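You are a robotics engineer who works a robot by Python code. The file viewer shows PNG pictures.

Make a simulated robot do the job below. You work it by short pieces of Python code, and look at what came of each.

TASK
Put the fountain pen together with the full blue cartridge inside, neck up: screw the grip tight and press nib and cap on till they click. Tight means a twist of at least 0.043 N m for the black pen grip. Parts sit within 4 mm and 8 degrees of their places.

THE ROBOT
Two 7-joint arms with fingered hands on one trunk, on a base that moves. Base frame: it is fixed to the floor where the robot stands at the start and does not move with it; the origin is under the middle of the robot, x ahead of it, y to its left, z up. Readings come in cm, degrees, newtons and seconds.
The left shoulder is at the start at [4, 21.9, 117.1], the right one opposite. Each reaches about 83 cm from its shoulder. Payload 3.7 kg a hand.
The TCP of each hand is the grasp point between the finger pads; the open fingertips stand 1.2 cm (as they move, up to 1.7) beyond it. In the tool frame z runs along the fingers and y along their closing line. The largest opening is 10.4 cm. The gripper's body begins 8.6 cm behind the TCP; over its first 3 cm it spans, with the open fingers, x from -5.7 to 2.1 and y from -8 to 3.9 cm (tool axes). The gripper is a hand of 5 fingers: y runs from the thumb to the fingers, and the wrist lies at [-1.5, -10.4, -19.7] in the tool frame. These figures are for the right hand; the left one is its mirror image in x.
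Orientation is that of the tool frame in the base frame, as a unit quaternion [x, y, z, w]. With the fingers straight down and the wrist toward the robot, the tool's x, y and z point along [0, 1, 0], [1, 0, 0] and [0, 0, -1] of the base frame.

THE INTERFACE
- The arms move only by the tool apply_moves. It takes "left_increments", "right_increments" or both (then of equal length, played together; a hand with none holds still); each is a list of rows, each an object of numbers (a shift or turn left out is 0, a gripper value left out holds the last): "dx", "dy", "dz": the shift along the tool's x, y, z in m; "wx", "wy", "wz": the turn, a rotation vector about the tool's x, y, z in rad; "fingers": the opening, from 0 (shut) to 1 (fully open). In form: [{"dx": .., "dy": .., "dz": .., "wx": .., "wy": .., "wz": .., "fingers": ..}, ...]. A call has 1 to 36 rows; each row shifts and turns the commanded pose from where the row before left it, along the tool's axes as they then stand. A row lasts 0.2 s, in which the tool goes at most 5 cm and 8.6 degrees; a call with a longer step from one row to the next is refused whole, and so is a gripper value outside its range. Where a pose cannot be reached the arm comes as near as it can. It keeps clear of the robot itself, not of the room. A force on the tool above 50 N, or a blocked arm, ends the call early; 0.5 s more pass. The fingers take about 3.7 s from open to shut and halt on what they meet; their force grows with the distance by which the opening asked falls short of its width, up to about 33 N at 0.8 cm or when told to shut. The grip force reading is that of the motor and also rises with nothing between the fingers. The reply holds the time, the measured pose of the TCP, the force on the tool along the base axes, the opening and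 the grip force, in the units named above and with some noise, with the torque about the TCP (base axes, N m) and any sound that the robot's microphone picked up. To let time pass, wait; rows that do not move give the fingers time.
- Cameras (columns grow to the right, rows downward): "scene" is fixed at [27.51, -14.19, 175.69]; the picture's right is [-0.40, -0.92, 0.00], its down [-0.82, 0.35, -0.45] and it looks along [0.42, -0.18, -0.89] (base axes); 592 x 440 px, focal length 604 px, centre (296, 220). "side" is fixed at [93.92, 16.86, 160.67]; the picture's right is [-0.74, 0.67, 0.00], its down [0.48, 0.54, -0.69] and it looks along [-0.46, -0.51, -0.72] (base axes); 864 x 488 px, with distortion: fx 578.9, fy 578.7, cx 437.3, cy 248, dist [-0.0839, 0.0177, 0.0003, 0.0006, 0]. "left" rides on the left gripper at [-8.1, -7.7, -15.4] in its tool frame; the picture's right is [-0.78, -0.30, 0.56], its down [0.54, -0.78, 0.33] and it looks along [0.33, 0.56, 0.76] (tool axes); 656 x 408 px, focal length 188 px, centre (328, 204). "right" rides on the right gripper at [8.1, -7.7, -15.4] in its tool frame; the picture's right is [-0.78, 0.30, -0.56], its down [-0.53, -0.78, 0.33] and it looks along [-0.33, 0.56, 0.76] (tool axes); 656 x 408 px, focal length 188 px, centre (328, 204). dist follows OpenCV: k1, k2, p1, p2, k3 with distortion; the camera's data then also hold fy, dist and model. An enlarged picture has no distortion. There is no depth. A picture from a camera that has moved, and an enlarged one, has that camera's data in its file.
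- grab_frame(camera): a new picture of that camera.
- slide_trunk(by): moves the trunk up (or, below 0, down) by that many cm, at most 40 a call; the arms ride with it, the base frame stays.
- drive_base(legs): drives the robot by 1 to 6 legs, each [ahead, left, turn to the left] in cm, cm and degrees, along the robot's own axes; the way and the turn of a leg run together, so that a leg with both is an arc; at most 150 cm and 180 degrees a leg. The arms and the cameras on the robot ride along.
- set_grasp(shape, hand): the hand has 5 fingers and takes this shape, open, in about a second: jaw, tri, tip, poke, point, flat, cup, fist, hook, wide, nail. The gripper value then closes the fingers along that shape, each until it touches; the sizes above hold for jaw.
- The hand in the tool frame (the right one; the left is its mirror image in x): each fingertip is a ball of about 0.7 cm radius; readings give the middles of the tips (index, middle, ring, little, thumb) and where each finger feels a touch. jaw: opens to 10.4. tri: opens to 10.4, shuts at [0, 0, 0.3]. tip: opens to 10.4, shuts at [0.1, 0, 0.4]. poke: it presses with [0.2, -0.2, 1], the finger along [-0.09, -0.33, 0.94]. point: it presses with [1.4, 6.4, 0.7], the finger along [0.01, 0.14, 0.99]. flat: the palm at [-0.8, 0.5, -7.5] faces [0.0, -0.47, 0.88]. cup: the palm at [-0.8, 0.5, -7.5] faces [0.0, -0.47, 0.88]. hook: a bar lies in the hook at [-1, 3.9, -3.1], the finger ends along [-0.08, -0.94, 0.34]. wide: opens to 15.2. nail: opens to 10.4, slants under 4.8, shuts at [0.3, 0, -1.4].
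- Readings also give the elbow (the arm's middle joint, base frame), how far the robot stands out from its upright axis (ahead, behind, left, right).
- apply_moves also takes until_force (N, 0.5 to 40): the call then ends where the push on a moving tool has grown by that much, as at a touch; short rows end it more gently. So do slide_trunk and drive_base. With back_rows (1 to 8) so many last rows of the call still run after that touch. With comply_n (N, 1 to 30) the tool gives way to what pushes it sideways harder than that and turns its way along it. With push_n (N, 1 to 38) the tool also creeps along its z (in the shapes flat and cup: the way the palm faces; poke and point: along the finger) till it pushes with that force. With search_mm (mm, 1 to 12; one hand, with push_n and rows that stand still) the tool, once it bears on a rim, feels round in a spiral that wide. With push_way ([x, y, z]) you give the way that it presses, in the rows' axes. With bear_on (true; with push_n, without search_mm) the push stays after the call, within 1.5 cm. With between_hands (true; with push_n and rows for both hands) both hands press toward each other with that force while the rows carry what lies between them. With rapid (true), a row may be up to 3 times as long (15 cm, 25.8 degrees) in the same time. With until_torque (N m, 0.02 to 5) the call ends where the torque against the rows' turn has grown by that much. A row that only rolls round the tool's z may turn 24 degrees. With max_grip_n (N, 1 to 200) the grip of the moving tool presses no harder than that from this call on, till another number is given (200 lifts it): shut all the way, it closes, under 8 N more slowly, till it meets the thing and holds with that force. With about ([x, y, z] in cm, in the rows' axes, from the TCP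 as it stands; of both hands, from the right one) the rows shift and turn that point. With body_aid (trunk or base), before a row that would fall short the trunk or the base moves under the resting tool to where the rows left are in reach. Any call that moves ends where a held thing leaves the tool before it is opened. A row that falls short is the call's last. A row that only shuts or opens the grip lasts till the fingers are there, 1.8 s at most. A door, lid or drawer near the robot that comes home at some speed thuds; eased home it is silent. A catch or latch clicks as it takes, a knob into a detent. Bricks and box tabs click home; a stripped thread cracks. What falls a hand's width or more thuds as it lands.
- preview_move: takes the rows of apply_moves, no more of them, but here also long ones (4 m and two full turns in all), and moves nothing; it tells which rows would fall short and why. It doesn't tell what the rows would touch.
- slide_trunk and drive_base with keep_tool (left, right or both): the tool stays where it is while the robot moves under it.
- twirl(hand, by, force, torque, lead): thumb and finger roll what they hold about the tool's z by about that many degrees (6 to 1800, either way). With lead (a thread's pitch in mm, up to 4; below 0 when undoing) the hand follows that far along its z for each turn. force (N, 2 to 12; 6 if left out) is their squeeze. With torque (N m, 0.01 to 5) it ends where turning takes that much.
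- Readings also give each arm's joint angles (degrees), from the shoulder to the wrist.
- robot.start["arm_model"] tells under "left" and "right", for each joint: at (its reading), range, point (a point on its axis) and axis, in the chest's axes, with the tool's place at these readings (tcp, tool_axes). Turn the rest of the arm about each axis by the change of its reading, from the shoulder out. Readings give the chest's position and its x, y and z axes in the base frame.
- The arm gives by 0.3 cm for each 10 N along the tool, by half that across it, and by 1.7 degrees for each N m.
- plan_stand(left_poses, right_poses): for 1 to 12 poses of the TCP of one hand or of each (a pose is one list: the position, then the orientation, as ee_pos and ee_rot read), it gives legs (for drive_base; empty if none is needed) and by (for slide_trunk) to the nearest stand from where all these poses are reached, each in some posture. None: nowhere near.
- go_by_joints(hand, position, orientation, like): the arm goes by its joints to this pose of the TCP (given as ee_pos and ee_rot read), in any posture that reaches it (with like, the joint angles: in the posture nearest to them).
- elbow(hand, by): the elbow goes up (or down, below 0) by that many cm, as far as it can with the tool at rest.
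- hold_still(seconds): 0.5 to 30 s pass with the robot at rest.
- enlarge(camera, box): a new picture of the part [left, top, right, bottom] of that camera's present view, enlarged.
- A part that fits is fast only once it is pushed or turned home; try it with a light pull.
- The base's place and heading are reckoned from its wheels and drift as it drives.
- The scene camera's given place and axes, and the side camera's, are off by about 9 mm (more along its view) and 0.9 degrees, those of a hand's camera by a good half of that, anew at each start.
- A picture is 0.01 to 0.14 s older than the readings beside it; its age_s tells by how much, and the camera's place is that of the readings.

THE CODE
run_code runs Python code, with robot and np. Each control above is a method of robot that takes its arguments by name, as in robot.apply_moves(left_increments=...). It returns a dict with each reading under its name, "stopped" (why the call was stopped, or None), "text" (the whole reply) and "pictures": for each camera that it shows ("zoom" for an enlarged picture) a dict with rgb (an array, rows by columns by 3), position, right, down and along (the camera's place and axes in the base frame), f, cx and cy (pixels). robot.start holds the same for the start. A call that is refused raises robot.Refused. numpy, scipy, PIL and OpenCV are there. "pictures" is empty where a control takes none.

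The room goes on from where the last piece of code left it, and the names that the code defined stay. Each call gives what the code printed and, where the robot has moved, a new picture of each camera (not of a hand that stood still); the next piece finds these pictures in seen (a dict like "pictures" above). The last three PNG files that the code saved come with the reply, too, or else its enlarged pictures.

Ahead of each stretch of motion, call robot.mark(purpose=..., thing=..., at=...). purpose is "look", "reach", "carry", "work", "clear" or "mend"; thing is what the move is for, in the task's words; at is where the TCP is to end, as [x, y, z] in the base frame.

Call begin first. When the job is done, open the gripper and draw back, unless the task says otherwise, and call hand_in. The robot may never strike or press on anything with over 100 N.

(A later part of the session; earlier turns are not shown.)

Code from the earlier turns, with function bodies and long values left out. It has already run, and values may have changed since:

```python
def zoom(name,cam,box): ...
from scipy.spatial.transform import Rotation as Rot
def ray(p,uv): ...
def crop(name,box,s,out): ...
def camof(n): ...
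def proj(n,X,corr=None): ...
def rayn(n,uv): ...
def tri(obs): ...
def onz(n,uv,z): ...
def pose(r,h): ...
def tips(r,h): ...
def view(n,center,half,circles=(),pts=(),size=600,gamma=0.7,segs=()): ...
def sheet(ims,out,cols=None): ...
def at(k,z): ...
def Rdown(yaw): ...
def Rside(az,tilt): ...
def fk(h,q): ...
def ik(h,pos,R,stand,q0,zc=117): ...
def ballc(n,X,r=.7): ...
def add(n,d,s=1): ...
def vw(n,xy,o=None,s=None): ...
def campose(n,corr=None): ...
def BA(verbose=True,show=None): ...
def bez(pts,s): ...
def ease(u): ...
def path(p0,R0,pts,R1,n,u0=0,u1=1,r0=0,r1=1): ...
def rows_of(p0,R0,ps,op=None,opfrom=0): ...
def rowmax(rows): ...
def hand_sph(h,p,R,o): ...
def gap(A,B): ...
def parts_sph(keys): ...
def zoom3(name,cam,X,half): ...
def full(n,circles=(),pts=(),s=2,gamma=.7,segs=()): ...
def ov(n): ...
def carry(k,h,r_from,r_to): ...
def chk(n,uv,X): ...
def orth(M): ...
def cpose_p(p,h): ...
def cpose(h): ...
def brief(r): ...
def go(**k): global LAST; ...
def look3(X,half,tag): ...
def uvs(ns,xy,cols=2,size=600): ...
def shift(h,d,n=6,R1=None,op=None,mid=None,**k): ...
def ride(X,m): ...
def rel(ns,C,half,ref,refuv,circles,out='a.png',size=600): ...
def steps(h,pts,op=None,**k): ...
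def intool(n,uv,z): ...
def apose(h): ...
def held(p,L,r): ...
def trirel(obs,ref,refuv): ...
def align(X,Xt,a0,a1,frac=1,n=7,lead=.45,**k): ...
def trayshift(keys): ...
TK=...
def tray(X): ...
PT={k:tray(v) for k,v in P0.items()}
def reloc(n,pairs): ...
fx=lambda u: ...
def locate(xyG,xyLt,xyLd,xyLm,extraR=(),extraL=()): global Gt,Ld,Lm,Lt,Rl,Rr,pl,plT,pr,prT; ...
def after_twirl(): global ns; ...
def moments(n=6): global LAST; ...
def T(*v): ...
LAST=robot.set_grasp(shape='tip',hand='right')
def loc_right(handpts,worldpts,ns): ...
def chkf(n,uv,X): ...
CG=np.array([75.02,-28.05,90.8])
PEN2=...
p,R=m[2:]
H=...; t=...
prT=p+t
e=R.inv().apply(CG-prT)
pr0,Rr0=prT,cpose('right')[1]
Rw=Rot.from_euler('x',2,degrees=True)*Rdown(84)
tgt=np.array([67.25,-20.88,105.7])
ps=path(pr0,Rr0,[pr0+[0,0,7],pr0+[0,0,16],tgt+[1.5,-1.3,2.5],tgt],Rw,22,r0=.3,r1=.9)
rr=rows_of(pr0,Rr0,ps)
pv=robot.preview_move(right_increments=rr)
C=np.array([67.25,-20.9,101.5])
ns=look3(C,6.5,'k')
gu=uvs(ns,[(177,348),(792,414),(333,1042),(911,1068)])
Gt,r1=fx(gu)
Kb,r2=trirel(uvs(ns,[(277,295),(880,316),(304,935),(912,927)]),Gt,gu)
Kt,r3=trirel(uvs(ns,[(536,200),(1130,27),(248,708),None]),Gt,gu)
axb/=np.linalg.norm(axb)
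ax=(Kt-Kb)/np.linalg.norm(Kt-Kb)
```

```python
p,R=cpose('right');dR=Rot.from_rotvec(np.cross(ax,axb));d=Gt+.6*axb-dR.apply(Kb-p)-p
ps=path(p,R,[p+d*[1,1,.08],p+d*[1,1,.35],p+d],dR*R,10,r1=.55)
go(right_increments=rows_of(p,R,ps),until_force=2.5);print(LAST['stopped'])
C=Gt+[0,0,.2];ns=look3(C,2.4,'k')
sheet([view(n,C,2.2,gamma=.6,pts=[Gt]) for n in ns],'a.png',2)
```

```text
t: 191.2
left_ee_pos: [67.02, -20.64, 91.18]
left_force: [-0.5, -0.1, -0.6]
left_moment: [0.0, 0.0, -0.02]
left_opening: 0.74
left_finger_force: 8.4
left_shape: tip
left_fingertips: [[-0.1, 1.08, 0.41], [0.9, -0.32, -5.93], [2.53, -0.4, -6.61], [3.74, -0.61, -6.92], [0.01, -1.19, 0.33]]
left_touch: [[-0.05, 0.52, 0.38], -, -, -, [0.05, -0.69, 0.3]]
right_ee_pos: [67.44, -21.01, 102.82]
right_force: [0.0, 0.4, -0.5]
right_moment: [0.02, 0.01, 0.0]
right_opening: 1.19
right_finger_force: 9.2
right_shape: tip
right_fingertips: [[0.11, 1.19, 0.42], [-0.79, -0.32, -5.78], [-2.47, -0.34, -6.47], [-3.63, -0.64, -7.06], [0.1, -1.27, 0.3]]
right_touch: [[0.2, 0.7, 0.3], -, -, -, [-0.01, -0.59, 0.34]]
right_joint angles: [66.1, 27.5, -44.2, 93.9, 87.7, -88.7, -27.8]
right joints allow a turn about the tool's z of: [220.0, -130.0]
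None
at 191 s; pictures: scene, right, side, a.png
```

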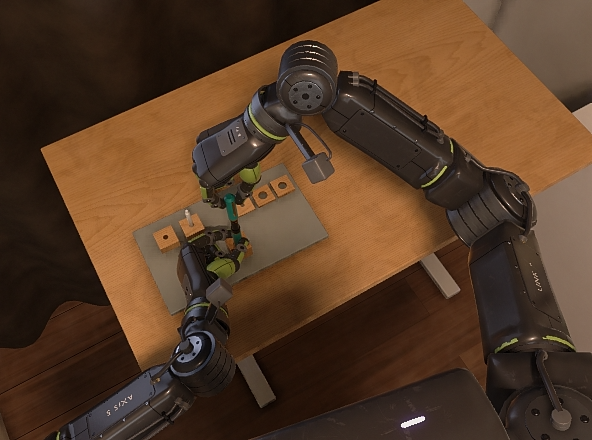

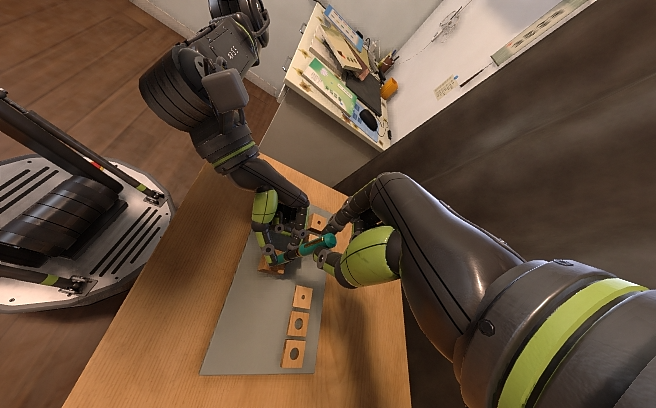

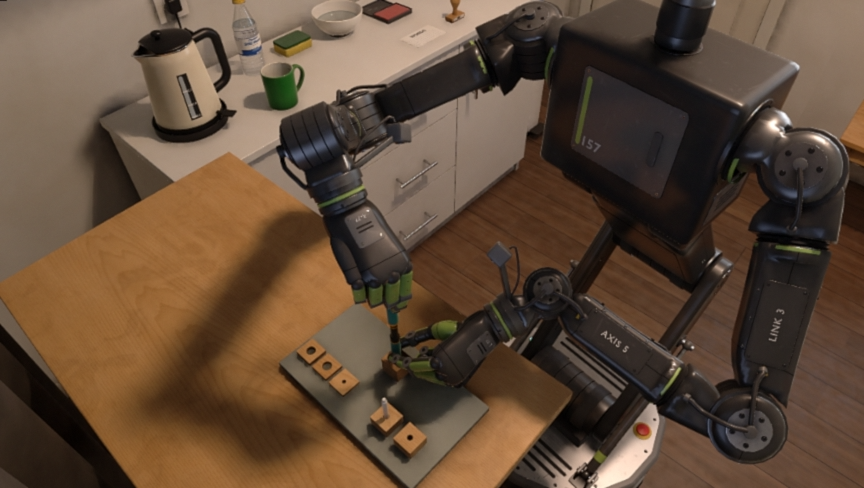

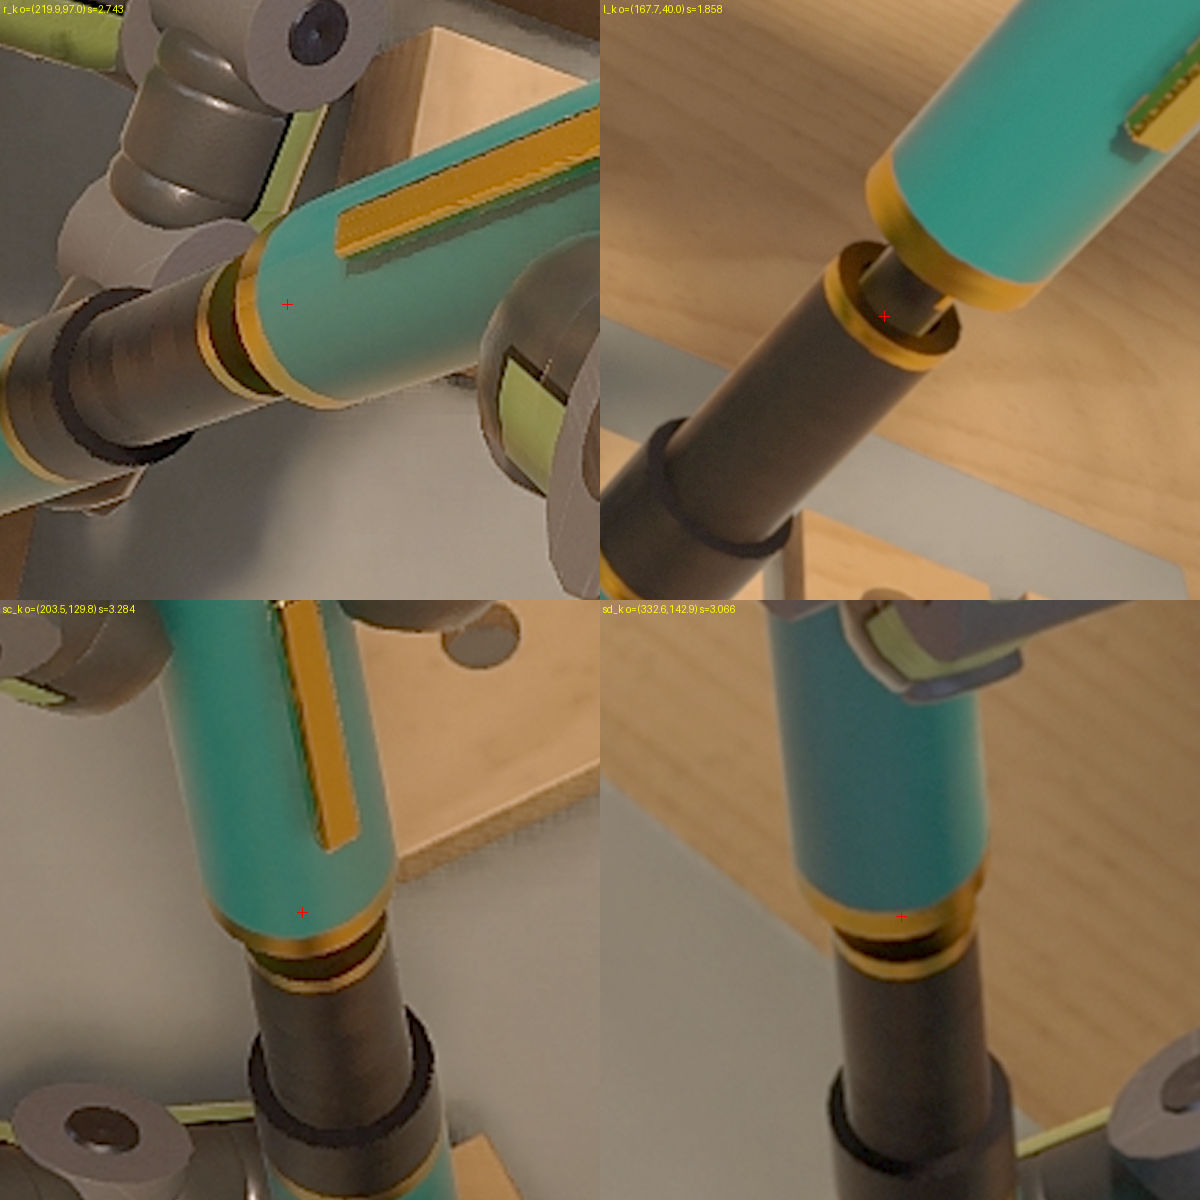

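```python
gu=uvs(ns,[(272,323),(900,298),(315,916),(904,907)]);Gt,r1=fx(gu);print('Gt',Gt.round(2),r1)
Kb,r2=trirel(uvs(ns,[(321,310),(948,242),(299,870),(893,861)]),Gt,gu);print('Kb',Kb.round(2),r2,(Kb-Gt).round(3))
rel(ns,C,1.5,Gt,gu,[(Gt,.53,axb),(Kb,.72,axb)])
```

```text
Gt [ 67.24 -21.01  97.21] [0.01, 0.01]
Kb [ 67.31 -21.    97.83] [0.01, 0.02, 0.02, 0.01] [0.066 0.009 0.618]
at 191 s; pictures: a.png
```

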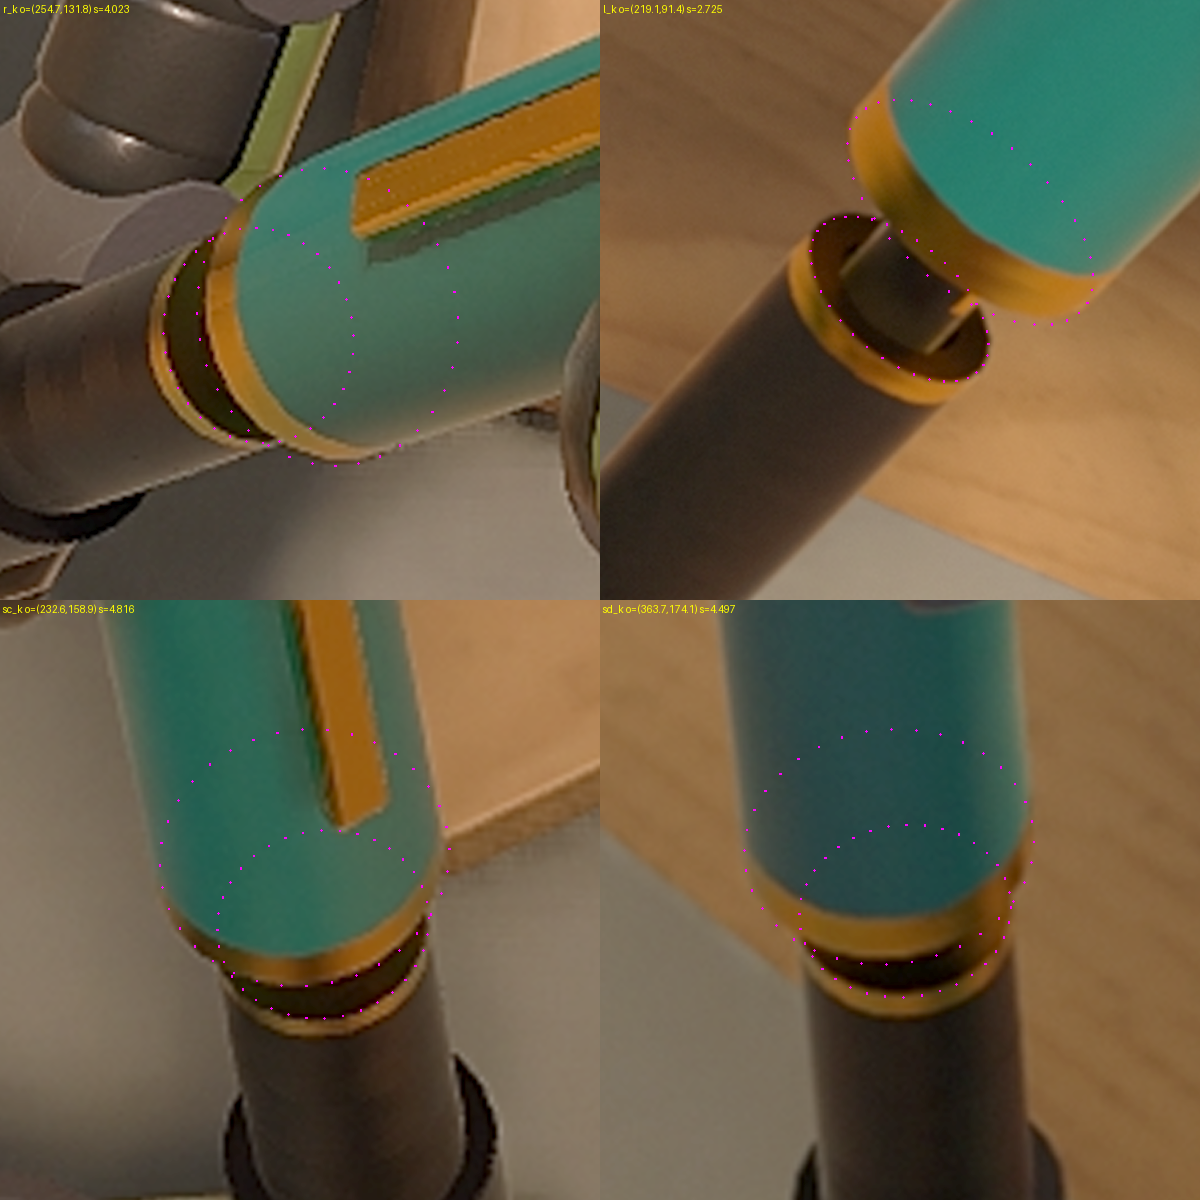

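```python
zs=[.25,.4,.5,.6,.7,.8,.95,1.15,1.4,1.7,2.0,2.25,2.45,2.6,2.7]
pts=[[-.04,0,-.03],[-.075,-.01,-.12]]+[[-.075+.008*max(0,z-.6),-.01+.009*max(0,z-.6),-z] for z in zs]
m=steps('right',pts,until_force=2.5)
C=Gt+[0,0,.2];ns=look3(C,4.6,'k')
sheet([view(n,C,4.4,gamma=.6) for n in ns],'a.png',2)
```

```text
t: 194.8
left_ee_pos: [67.02, -20.65, 91.17]
left_force: [-0.6, 0.2, 0.1]
left_moment: [-0.01, -0.01, -0.01]
left_opening: 0.71
left_finger_force: 8.4
left_shape: tip
left_fingertips: [[-0.1, 1.08, 0.41], [0.9, -0.32, -5.93], [2.53, -0.4, -6.61], [3.74, -0.61, -6.92], [0.01, -1.19, 0.33]]
left_touch: [[-0.12, 0.61, 0.36], -, -, -, [-0.07, -0.67, 0.28]]
right_ee_pos: [67.54, -21.12, 100.01]
right_force: [0.5, 0.3, 0.1]
right_moment: [-0.02, -0.01, -0.01]
right_opening: 1.19
right_finger_force: 8.9
right_shape: tip
right_fingertips: [[0.11, 1.19, 0.42], [-0.79, -0.32, -5.78], [-2.47, -0.34, -6.47], [-3.63, -0.64, -7.06], [0.1, -1.27, 0.3]]
right_touch: [[0.23, 0.7, 0.3], -, -, -, [0.0, -0.57, 0.22]]
right_joint angles: [62.8, 28.3, -44.9, 94.7, 86.1, -86.4, -29.6]
right joints allow a turn about the tool's z of: [210.0, -140.0]
stopped: None went [ 0.02 -0.08 -2.7 ] now [ 67.4  -21.26 100.07]
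at 195 s; pictures: scene, right, side, a.png
```

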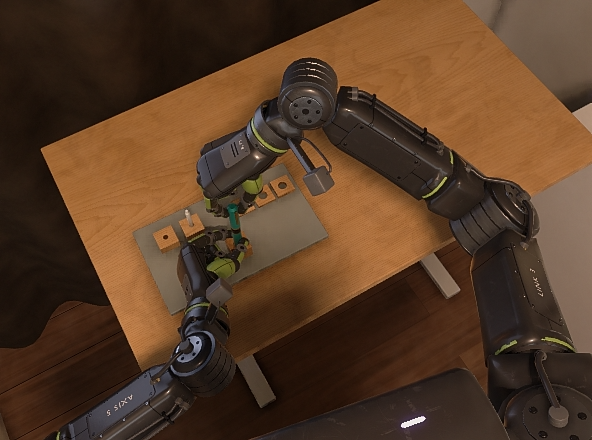

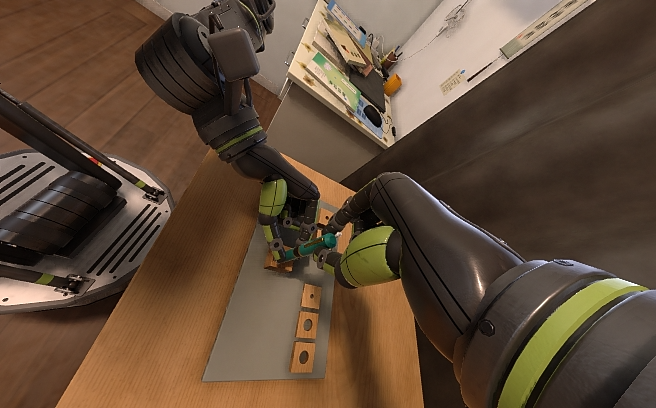

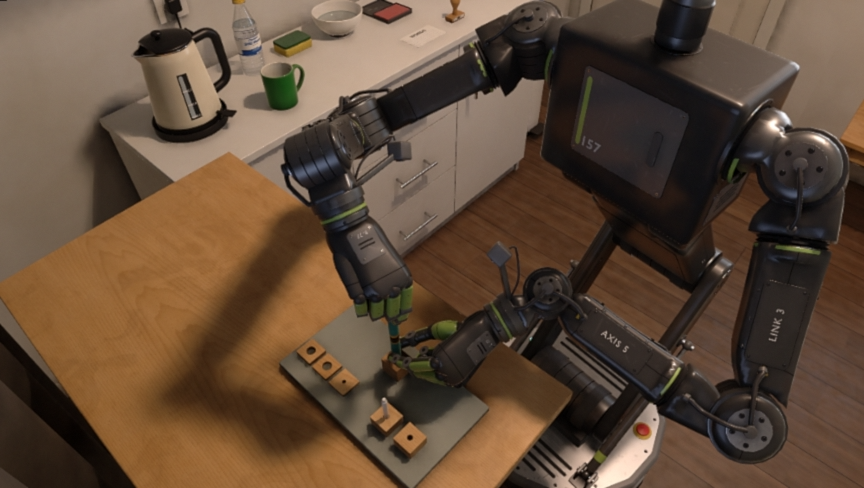

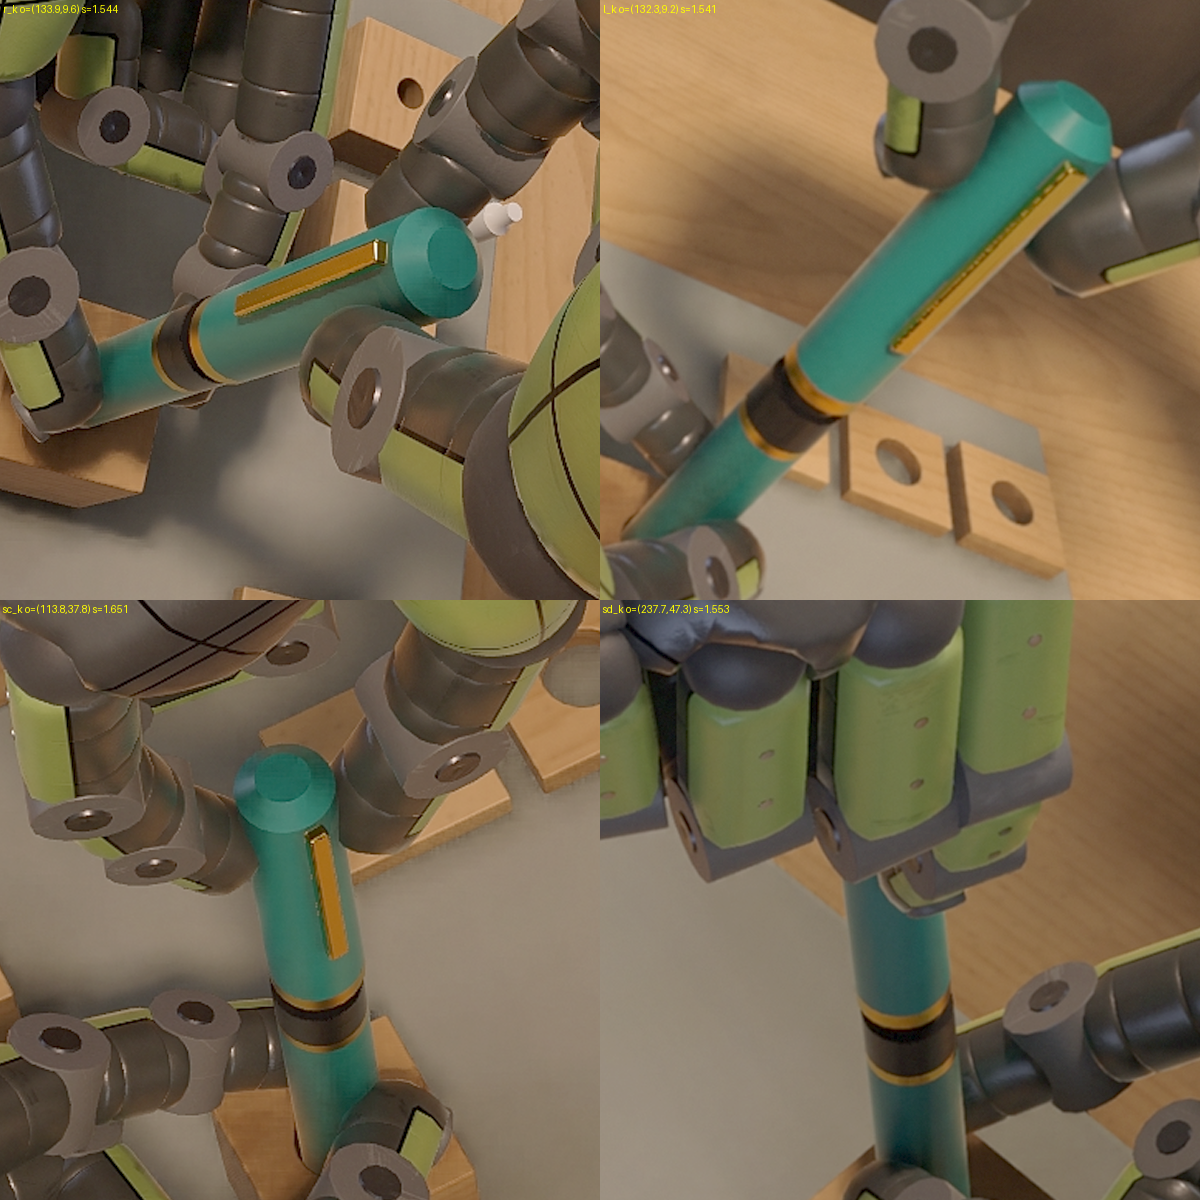

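```python
robot.mark(purpose='work',thing='cap',at=[67.45,-21.1,99.6])
pts=[[0,.04*min(1,z/.3),-z] for z in np.arange(.08,1.1,.08)]
m=steps('right',pts,until_force=12)
C=Gt+[0,0,.2];ns=look3(C,4.6,'k')
sheet([view(n,C,4.4,gamma=.6) for n in ns],'a.png',2)
```

```text
t: 197.7
left_ee_pos: [67.01, -20.6, 91.18]
left_force: [0.2, 1.0, -0.1]
left_moment: [0.01, -0.04, 0.01]
left_opening: 0.71
left_finger_force: 8.3
left_shape: tip
left_fingertips: [[-0.1, 1.08, 0.41], [0.9, -0.32, -5.93], [2.53, -0.4, -6.61], [3.74, -0.61, -6.92], [0.01, -1.19, 0.33]]
left_touch: [[-0.1, 0.61, 0.4], -, -, -, [-0.02, -0.73, 0.22]]
right_ee_pos: [67.28, -20.97, 99.3]
right_force: [-0.3, -1.0, 9.7]
right_moment: [-0.03, -0.01, 0.0]
right_opening: 1.26
right_finger_force: 9.0
right_shape: tip
right_fingertips: [[0.07, 1.15, 0.28], [-0.79, -0.32, -5.78], [-2.47, -0.34, -6.47], [-3.63, -0.64, -7.06], [0.03, -1.17, 0.19]]
right_touch: [[0.09, 0.75, 0.29], -, -, -, [0.06, -0.54, 0.35]]
right_joint angles: [62.0, 28.2, -45.1, 94.7, 85.5, -85.6, -30.0]
right joints allow a turn about the tool's z of: [210.0, -140.0]
heard: snap
stopped: None went [-0.09  0.18 -0.66] now [ 67.3  -21.08  99.41]
at 198 s; pictures: scene, right, side, a.png
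```

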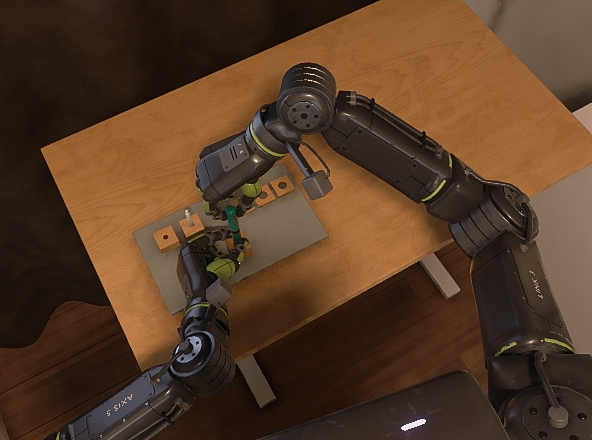

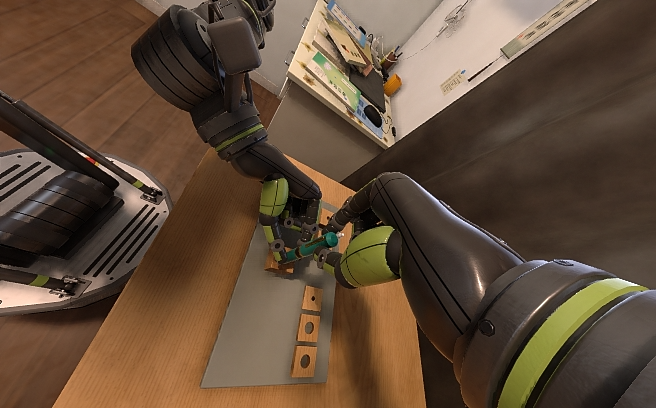

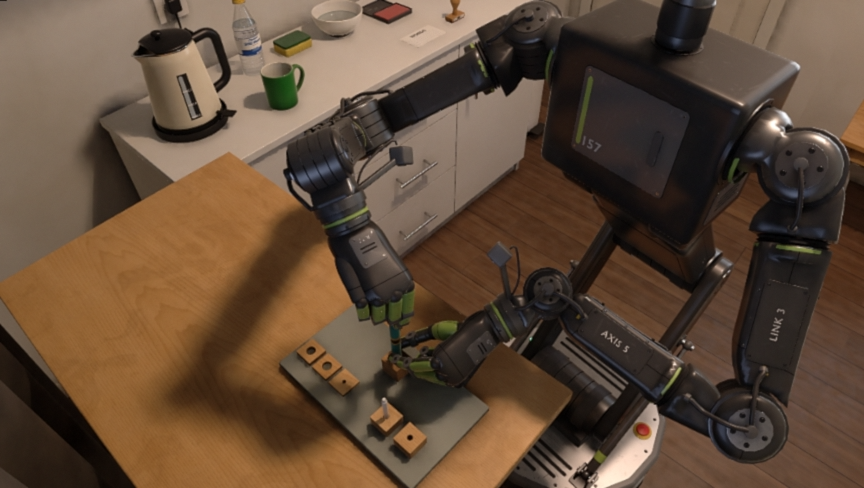

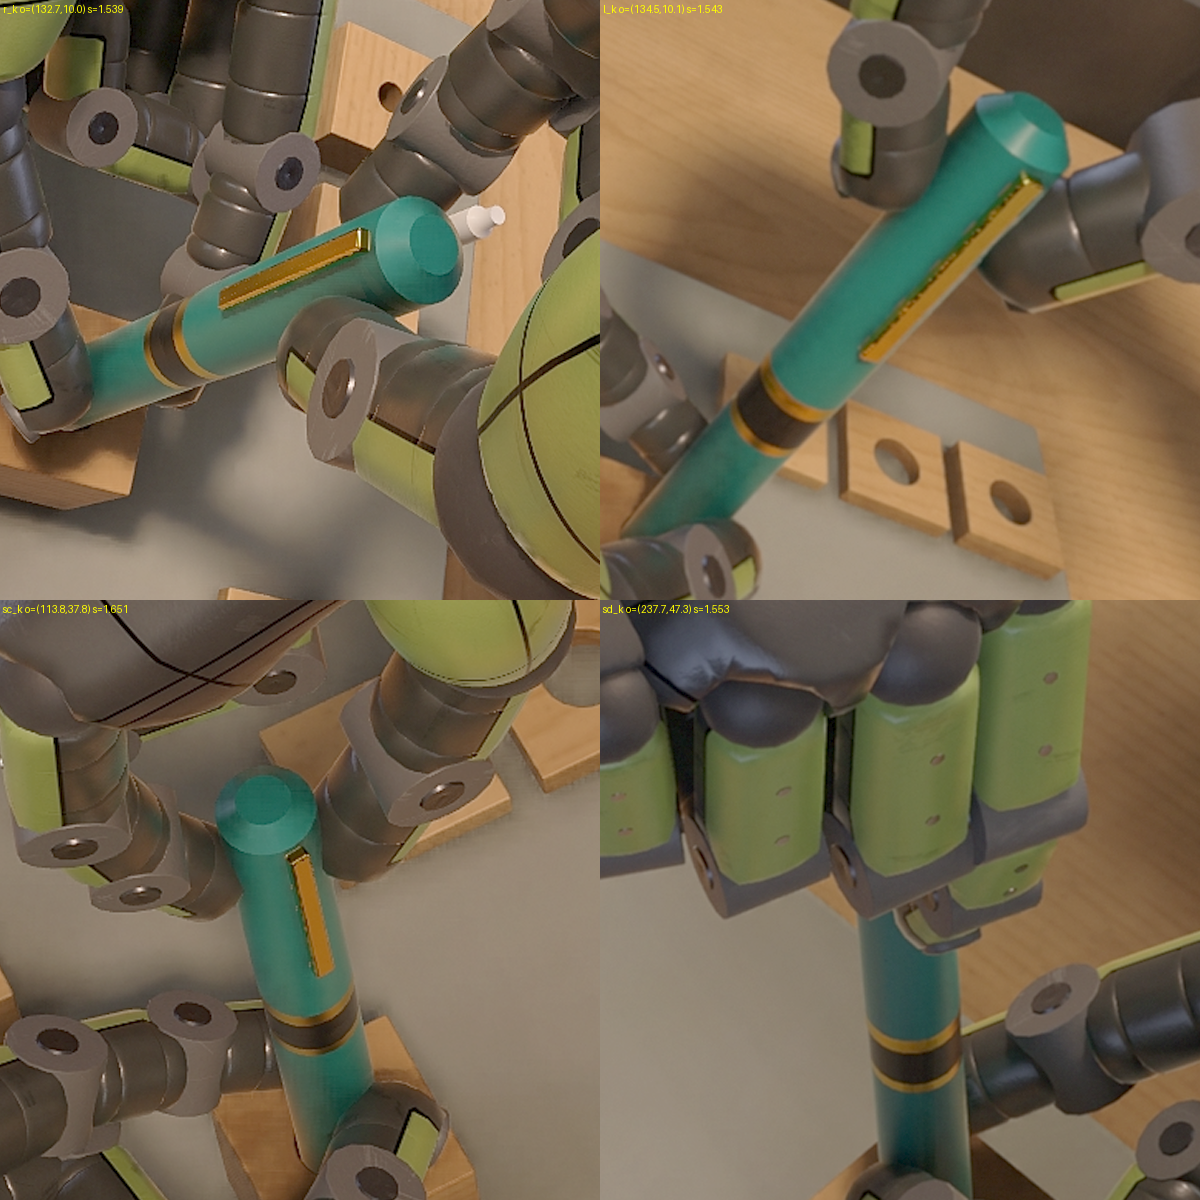

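```python
pts=[[0,0,z] for z in (.12,.26,.38,.48,.56,.62,.67,.67,.67,.67)]
m=steps('right',pts,until_force=12)
C=Gt+[0,0,-2.5];ns=look3(C,2.4,'k')
sheet([view(n,C,2.2,gamma=.6) for n in (ns[1],ns[3])],'a.png',2)
```

```text
t: 200.0
left_ee_pos: [67.02, -20.62, 91.18]
left_force: [-0.7, 1.4, -0.7]
left_mean force: [0.29, 0.61, -0.12]
left_moment: [-0.02, 0.0, -0.02]
left_opening: 0.71
left_finger_force: 7.7
left_shape: tip
left_fingertips: [[-0.1, 1.08, 0.41], [0.9, -0.32, -5.93], [2.53, -0.4, -6.61], [3.74, -0.61, -6.92], [0.01, -1.19, 0.33]]
left_touch: [[-0.16, 0.61, 0.4], -, -, -, [0.0, -0.69, 0.19]]
right_ee_pos: [67.34, -21.0, 99.54]
right_force: [0.5, -0.3, 1.3]
right_mean force: [0.36, 0.04, 0.88]
right_moment: [0.01, -0.01, 0.02]
right_opening: 1.24
right_finger_force: 9.2
right_shape: tip
right_fingertips: [[0.13, 1.18, 0.41], [-0.79, -0.32, -5.78], [-2.47, -0.34, -6.47], [-3.63, -0.64, -7.06], [0.13, -1.2, 0.21]]
right_touch: [[0.16, 0.73, 0.27], -, -, -, [0.03, -0.58, 0.29]]
right_joint angles: [62.4, 28.1, -45.1, 94.6, 85.7, -86.0, -29.7]
right joints allow a turn about the tool's z of: [210.0, -140.0]
stopped: None went [-0.    0.02  0.15] now [ 67.3  -21.06  99.56]
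at 200 s; pictures: scene, side, a.png
```

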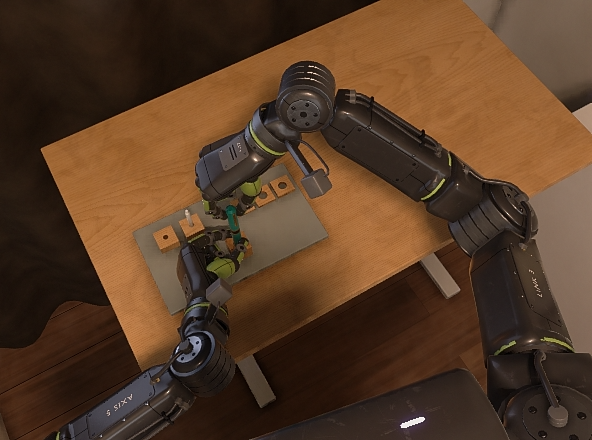

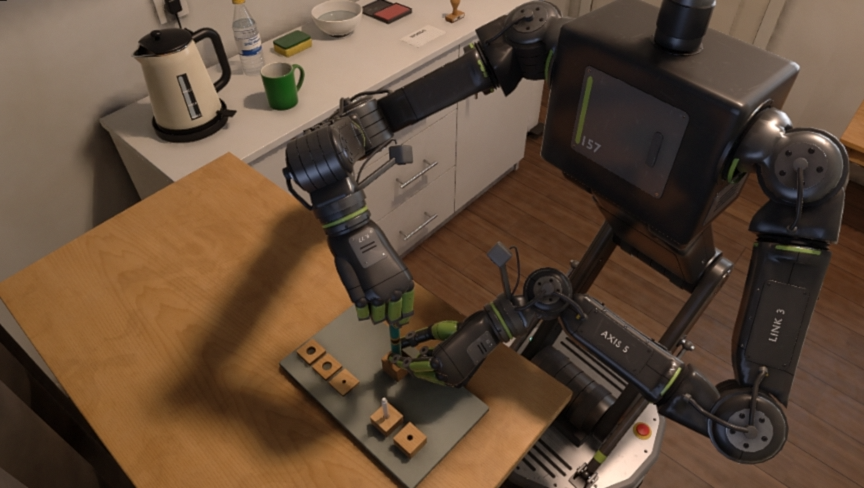

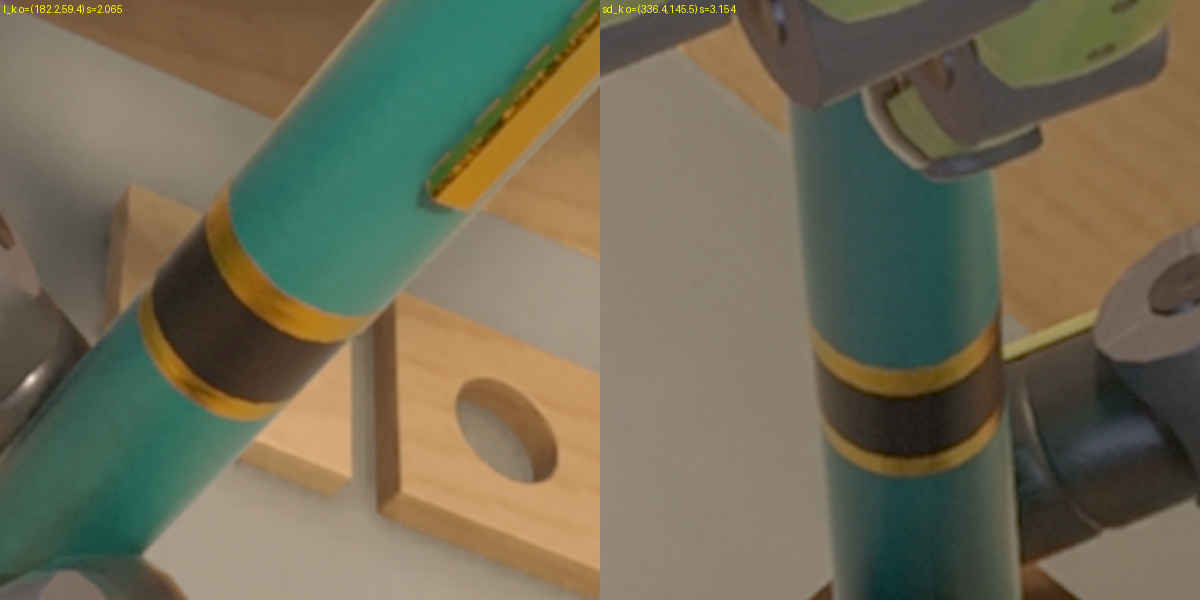

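```python
pts=[[0,0,z] for z in (.08,.16,.24,.3,.3,.3,.3)]
m=steps('right',pts,until_force=3.5)
C=Gt+[0,0,-2.5];ns=look3(C,2.4,'k')
sheet([view(n,C,2.2,gamma=.6) for n in (ns[1],ns[3])],'a.png',2)
```

```text
t: 201.6
left_ee_pos: [67.02, -20.62, 91.26]
left_force: [0.3, 0.3, 2.7]
left_mean force: [-0.03, 0.68, 2.16]
left_moment: [-0.03, 0.01, 0.01]
left_opening: 0.75
left_finger_force: 8.3
left_shape: tip
left_fingertips: [[-0.1, 1.08, 0.41], [0.9, -0.32, -5.93], [2.53, -0.4, -6.61], [3.74, -0.61, -6.92], [-0.11, -1.16, 0.34]]
left_touch: [[-0.08, 0.6, 0.44], -, -, -, [-0.16, -0.72, 0.32]]
right_ee_pos: [67.34, -20.89, 99.67]
right_force: [0.3, 0.1, -3.1]
right_mean force: [0.23, -0.15, -2.52]
right_moment: [-0.02, -0.03, 0.0]
right_opening: 1.27
right_finger_force: 8.8
right_shape: tip
right_fingertips: [[0.07, 1.19, 0.27], [-0.79, -0.32, -5.78], [-2.47, -0.34, -6.47], [-3.63, -0.64, -7.06], [0.13, -1.2, 0.21]]
right_touch: [[0.2, 0.7, 0.37], -, -, -, [0.0, -0.61, 0.39]]
right_joint angles: [62.6, 28.0, -45.0, 94.6, 85.7, -86.2, -29.5]
right joints allow a turn about the tool's z of: [210.0, -140.0]
stopped: None went [0.1  0.06 0.24] now [ 67.4  -20.99  99.8 ]
at 202 s; pictures: scene, side, a.png
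```

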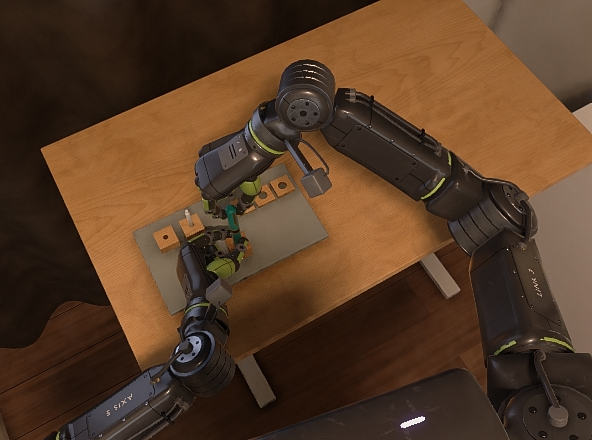

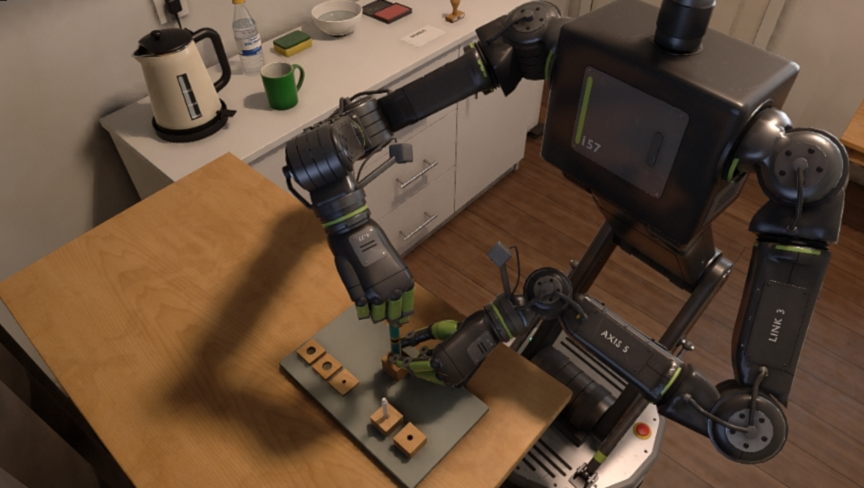

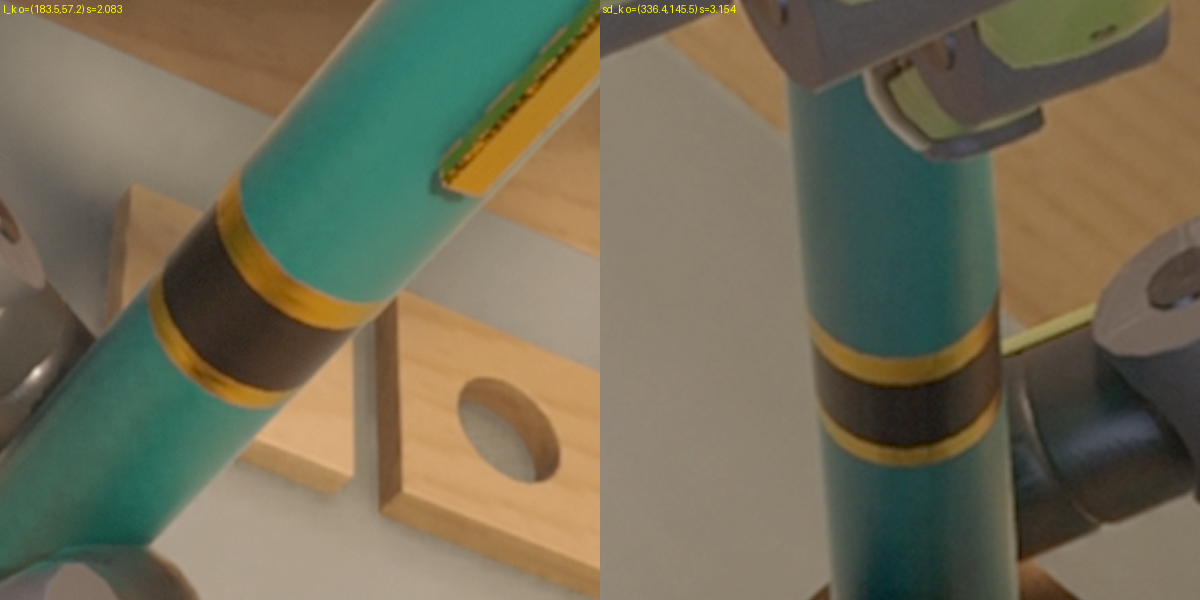

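```python
pr0,Rr0=apose('right');pl0,Rl0=apose('left');zl=Rl0.apply([0,0,1])
eR=pr0+[-2,-14,10];eL=pl0-13*zl+[0,3,5]
N=14
psR=path(pr0,Rr0,[pr0+[0,0,7],eR],Rr0,N);psL=path(pl0,Rl0,[pl0-9*zl,eL],Rl0,N)
PEN3=(np.array([[67.3,-20.95,z] for z in np.arange(86,100.1,.2)]),np.full(len(np.arange(86,100.1,.2)),.8));W=parts_sph(['white_top'])
print([(gap(PEN3,hand_sph('right',*a,3.6))[0],gap(PEN3,hand_sph('left',*b,3.4))[0],gap(W,hand_sph('left',*b,3.4))[0],gap(hand_sph('right',*a,3.6),hand_sph('left',*b,3.4))[0]) for a,b in zip(psR,psL)])
rr=[{'fingers':3.6/10.4}]*7+rows_of(pr0,Rr0,psR,10.4,8);rl=[{}]*3+[{'fingers':3.4/10.4}]*4+rows_of(pl0,Rl0,psL,10.4,9)
pv=robot.preview_move(left_increments=rl,right_increments=rr);print(pv['text']);assert 'every row is in reach' in pv['text']
robot.mark(purpose='clear',thing='assembled fountain pen',at=[float(v) for v in eR])
go(left_increments=rl[:7],right_increments=rr[:7])
assert LAST['left_opening']>2.4 and LAST['right_opening']>2.6
go(left_increments=rl[7:],right_increments=rr[7:])
C=np.array([67.3,-20.95,94]);ns=look3(C,9,'z')
sheet([view(n,C,8.5,gamma=.7,pts=[PT['white_top']]) for n in ns],'a.png',2)
trayshift(TK[:4])
```

```text
[(0.9, 0.8, 1.3, 4.1), (0.9, 0.9, 1.6, 4.6), (0.9, 1.4, 2.2, 5.4), (1.2, 2.2, 3.3, 6.6), (1.7, 3.4, 4.6, 7.9), (2.6, 4.8, 6.2, 9.7), (3.9, 6.3, 7.9, 11.2), (5.4, 7.8, 9.4, 13.1), (7.2, 9.2, 10.9, 15.4), (9.0, 10.4, 12.4, 17.8), (10.7, 11.4, 13.6, 20.1), (12.1, 12.2, 14.6, 21.8), (13.0, 12.7, 15.2, 22.9), (13.3, 12.9, 15.4, 23.3)]
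left hand would fall short: row 18, 19, 20 (row 18: joint 4 at its end (1 is at the shoulder); short by 0.7 cm and 0.0 degrees; the last pose is in reach with the trunk moved by 5.0 cm; with body_aid the robot looks for a place from which the rows are in reach)
left fingertips at the last pose, as now bent (base frame): [[62.5, -7.4, 101.9], [58.2, -2.9, 103.9], [57.5, -1.8, 102.7], [56.8, -1.1, 101.9], [60.4, -8.5, 101.9]]
right fingertips at the last pose, as now bent (base frame): [[65.3, -33.8, 109.6], [66.0, -35.6, 115.6], [67.7, -36.0, 116.3], [68.9, -36.3, 116.8], [65.1, -36.2, 109.6]]
Traceback (most recent call last):
  File "code86", line 9, in <module>
    pv=robot.preview_move(left_increments=rl,right_increments=rr);print(pv['text']);assert 'every row is in reach' in pv['text']
                                                                                           ^^^^^^^^^^^^^^^^^^^^^^^^^^^^^^^^^^^^^
AssertionError
at 202 s; pictures: scene, side
```

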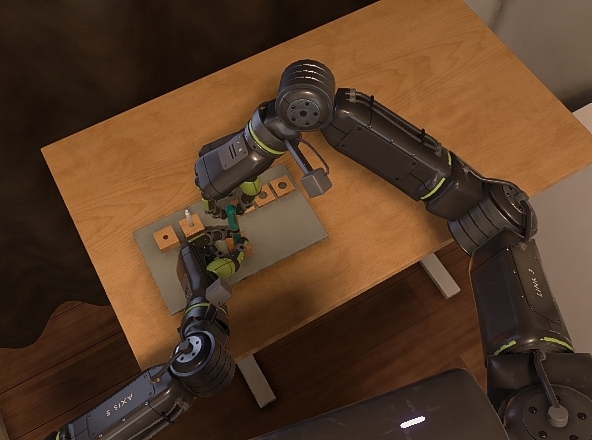

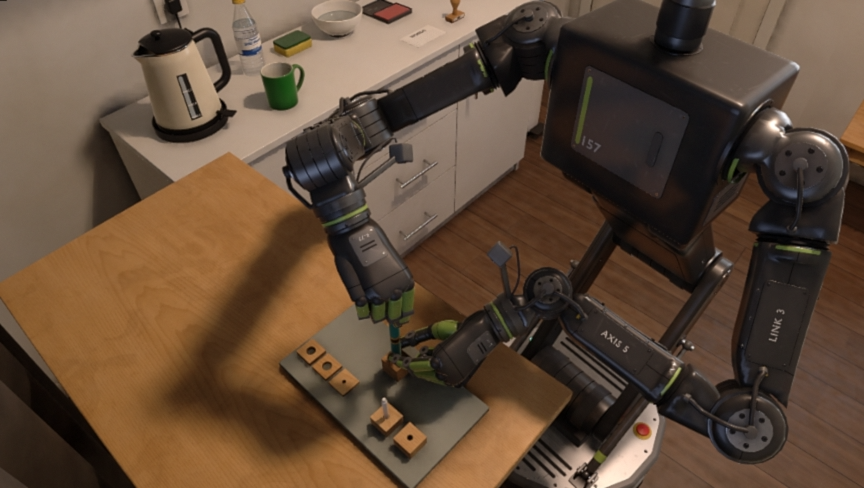

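```python
eL=np.array([67,-5,102.]);psL=path(pl0,Rl0,[pl0-8*zl,eL],Rl0,N)
g=[(gap(PEN3,hand_sph('left',*b,3.4 if i<9 else 10.4))[0],gap(W,hand_sph('left',*b,3.4 if i<9 else 10.4))[0]) for i,b in enumerate(psL)];print(g);assert np.min(g)>.6
rl=[{}]*3+[{'fingers':3.4/10.4}]*4+rows_of(pl0,Rl0,psL,10.4,9)
pv=robot.preview_move(left_increments=rl,right_increments=rr);print(pv['text']);assert 'every row is in reach' in pv['text']
robot.mark(purpose='clear',thing='assembled fountain pen',at=[float(v) for v in eR])
go(left_increments=rl[:7],right_increments=rr[:7])
assert LAST['left_opening']>2.4 and LAST['right_opening']>2.6
go(left_increments=rl[7:],right_increments=rr[7:])
C=np.array([67.3,-20.95,94]);ns=look3(C,9,'z')
sheet([view(n,C,8.5,gamma=.7,pts=[PT['white_top']]) for n in ns],'a.png',2)
trayshift(TK[:4])
```

```text
[(0.8, 1.3), (0.9, 1.5), (1.2, 2.1), (1.9, 3.0), (2.8, 4.1), (4.1, 5.5), (5.5, 6.4), (6.9, 7.7), (8.5, 9.2), (9.6, 10.9), (10.6, 12.5), (11.5, 13.8), (12.0, 14.6), (12.2, 14.9)]
every row is in reach
left fingertips at the last pose, as now bent (base frame): [[68.2, -4.9, 101.7], [63.9, -0.4, 103.6], [63.2, 0.8, 102.5], [62.6, 1.4, 101.6], [66.1, -6.0, 101.7]]
right fingertips at the last pose, as now bent (base frame): [[65.3, -33.8, 109.6], [66.0, -35.6, 115.6], [67.7, -36.0, 116.3], [68.9, -36.3, 116.8], [65.1, -36.2, 109.6]]
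t: 204.8
left_ee_pos: [67.02, -20.64, 91.18]
left_force: [-0.1, 0.2, 0.7]
left_mean force: [0.27, -0.07, 0.43]
left_moment: [0.0, -0.01, 0.02]
left_opening: 3.23
left_finger_force: 0.1
left_shape: tip
left_fingertips: [[0.01, 2.41, 0.33], [0.85, -0.41, -4.71], [2.52, -0.55, -5.62], [3.57, -0.8, -6.11], [0.09, -2.55, 0.25]]
right_ee_pos: [67.3, -20.97, 99.85]
right_force: [-0.3, 0.1, -0.1]
right_mean force: [0.11, -0.21, -0.47]
right_moment: [-0.02, 0.0, -0.01]
right_opening: 3.82
right_finger_force: 0.1
right_shape: tip
right_fingertips: [[-0.03, 2.55, 0.39], [-0.92, -0.42, -4.75], [-2.46, -0.63, -5.5], [-3.59, -0.77, -6.18], [-0.02, -2.64, 0.33]]
right_joint angles: [62.7, 28.0, -45.0, 94.6, 85.8, -86.3, -29.4]
right joints allow a turn about the tool's z of: [210.0, -140.0]
t: 208.1
left_ee_pos: [67.01, -5.18, 101.72]
left_force: [0.1, -0.7, 0.3]
left_moment: [0.01, 0.0, -0.03]
left_opening: 10.01
left_finger_force: 0.0
left_shape: tip
left_fingertips: [[-0.04, 5.37, 0.41], [0.85, -0.41, -4.71], [2.53, -0.68, -5.47], [3.57, -0.8, -6.11], [0.02, -5.84, 0.13]]
right_ee_pos: [65.29, -34.96, 109.81]
right_force: [0.2, -0.3, -0.4]
right_moment: [0.02, -0.03, 0.0]
right_opening: 10.11
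right_finger_force: 0.1
right_shape: tip
right_fingertips: [[0.02, 5.67, 0.3], [-0.86, -0.38, -4.69], [-2.46, -0.63, -5.5], [-3.59, -0.77, -6.18], [-0.01, -5.93, 0.21]]
right_joint angles: [69.8, 43.4, -34.2, 93.5, 102.2, -100.4, -34.9]
right joints allow a turn about the tool's z of: [220.0, -120.0]
cb++ side 1.0 [-0.07  0.07  0.  ]
cb++ scene 0.98 [-0.08  0.07  0.  ]
nb++ side 0.92 [-0.11  0.07  0.  ]
nb+- side 0.99 [-0.13  0.07  0.  ]
at 208 s; pictures: scene, right, left, side, a.png
```

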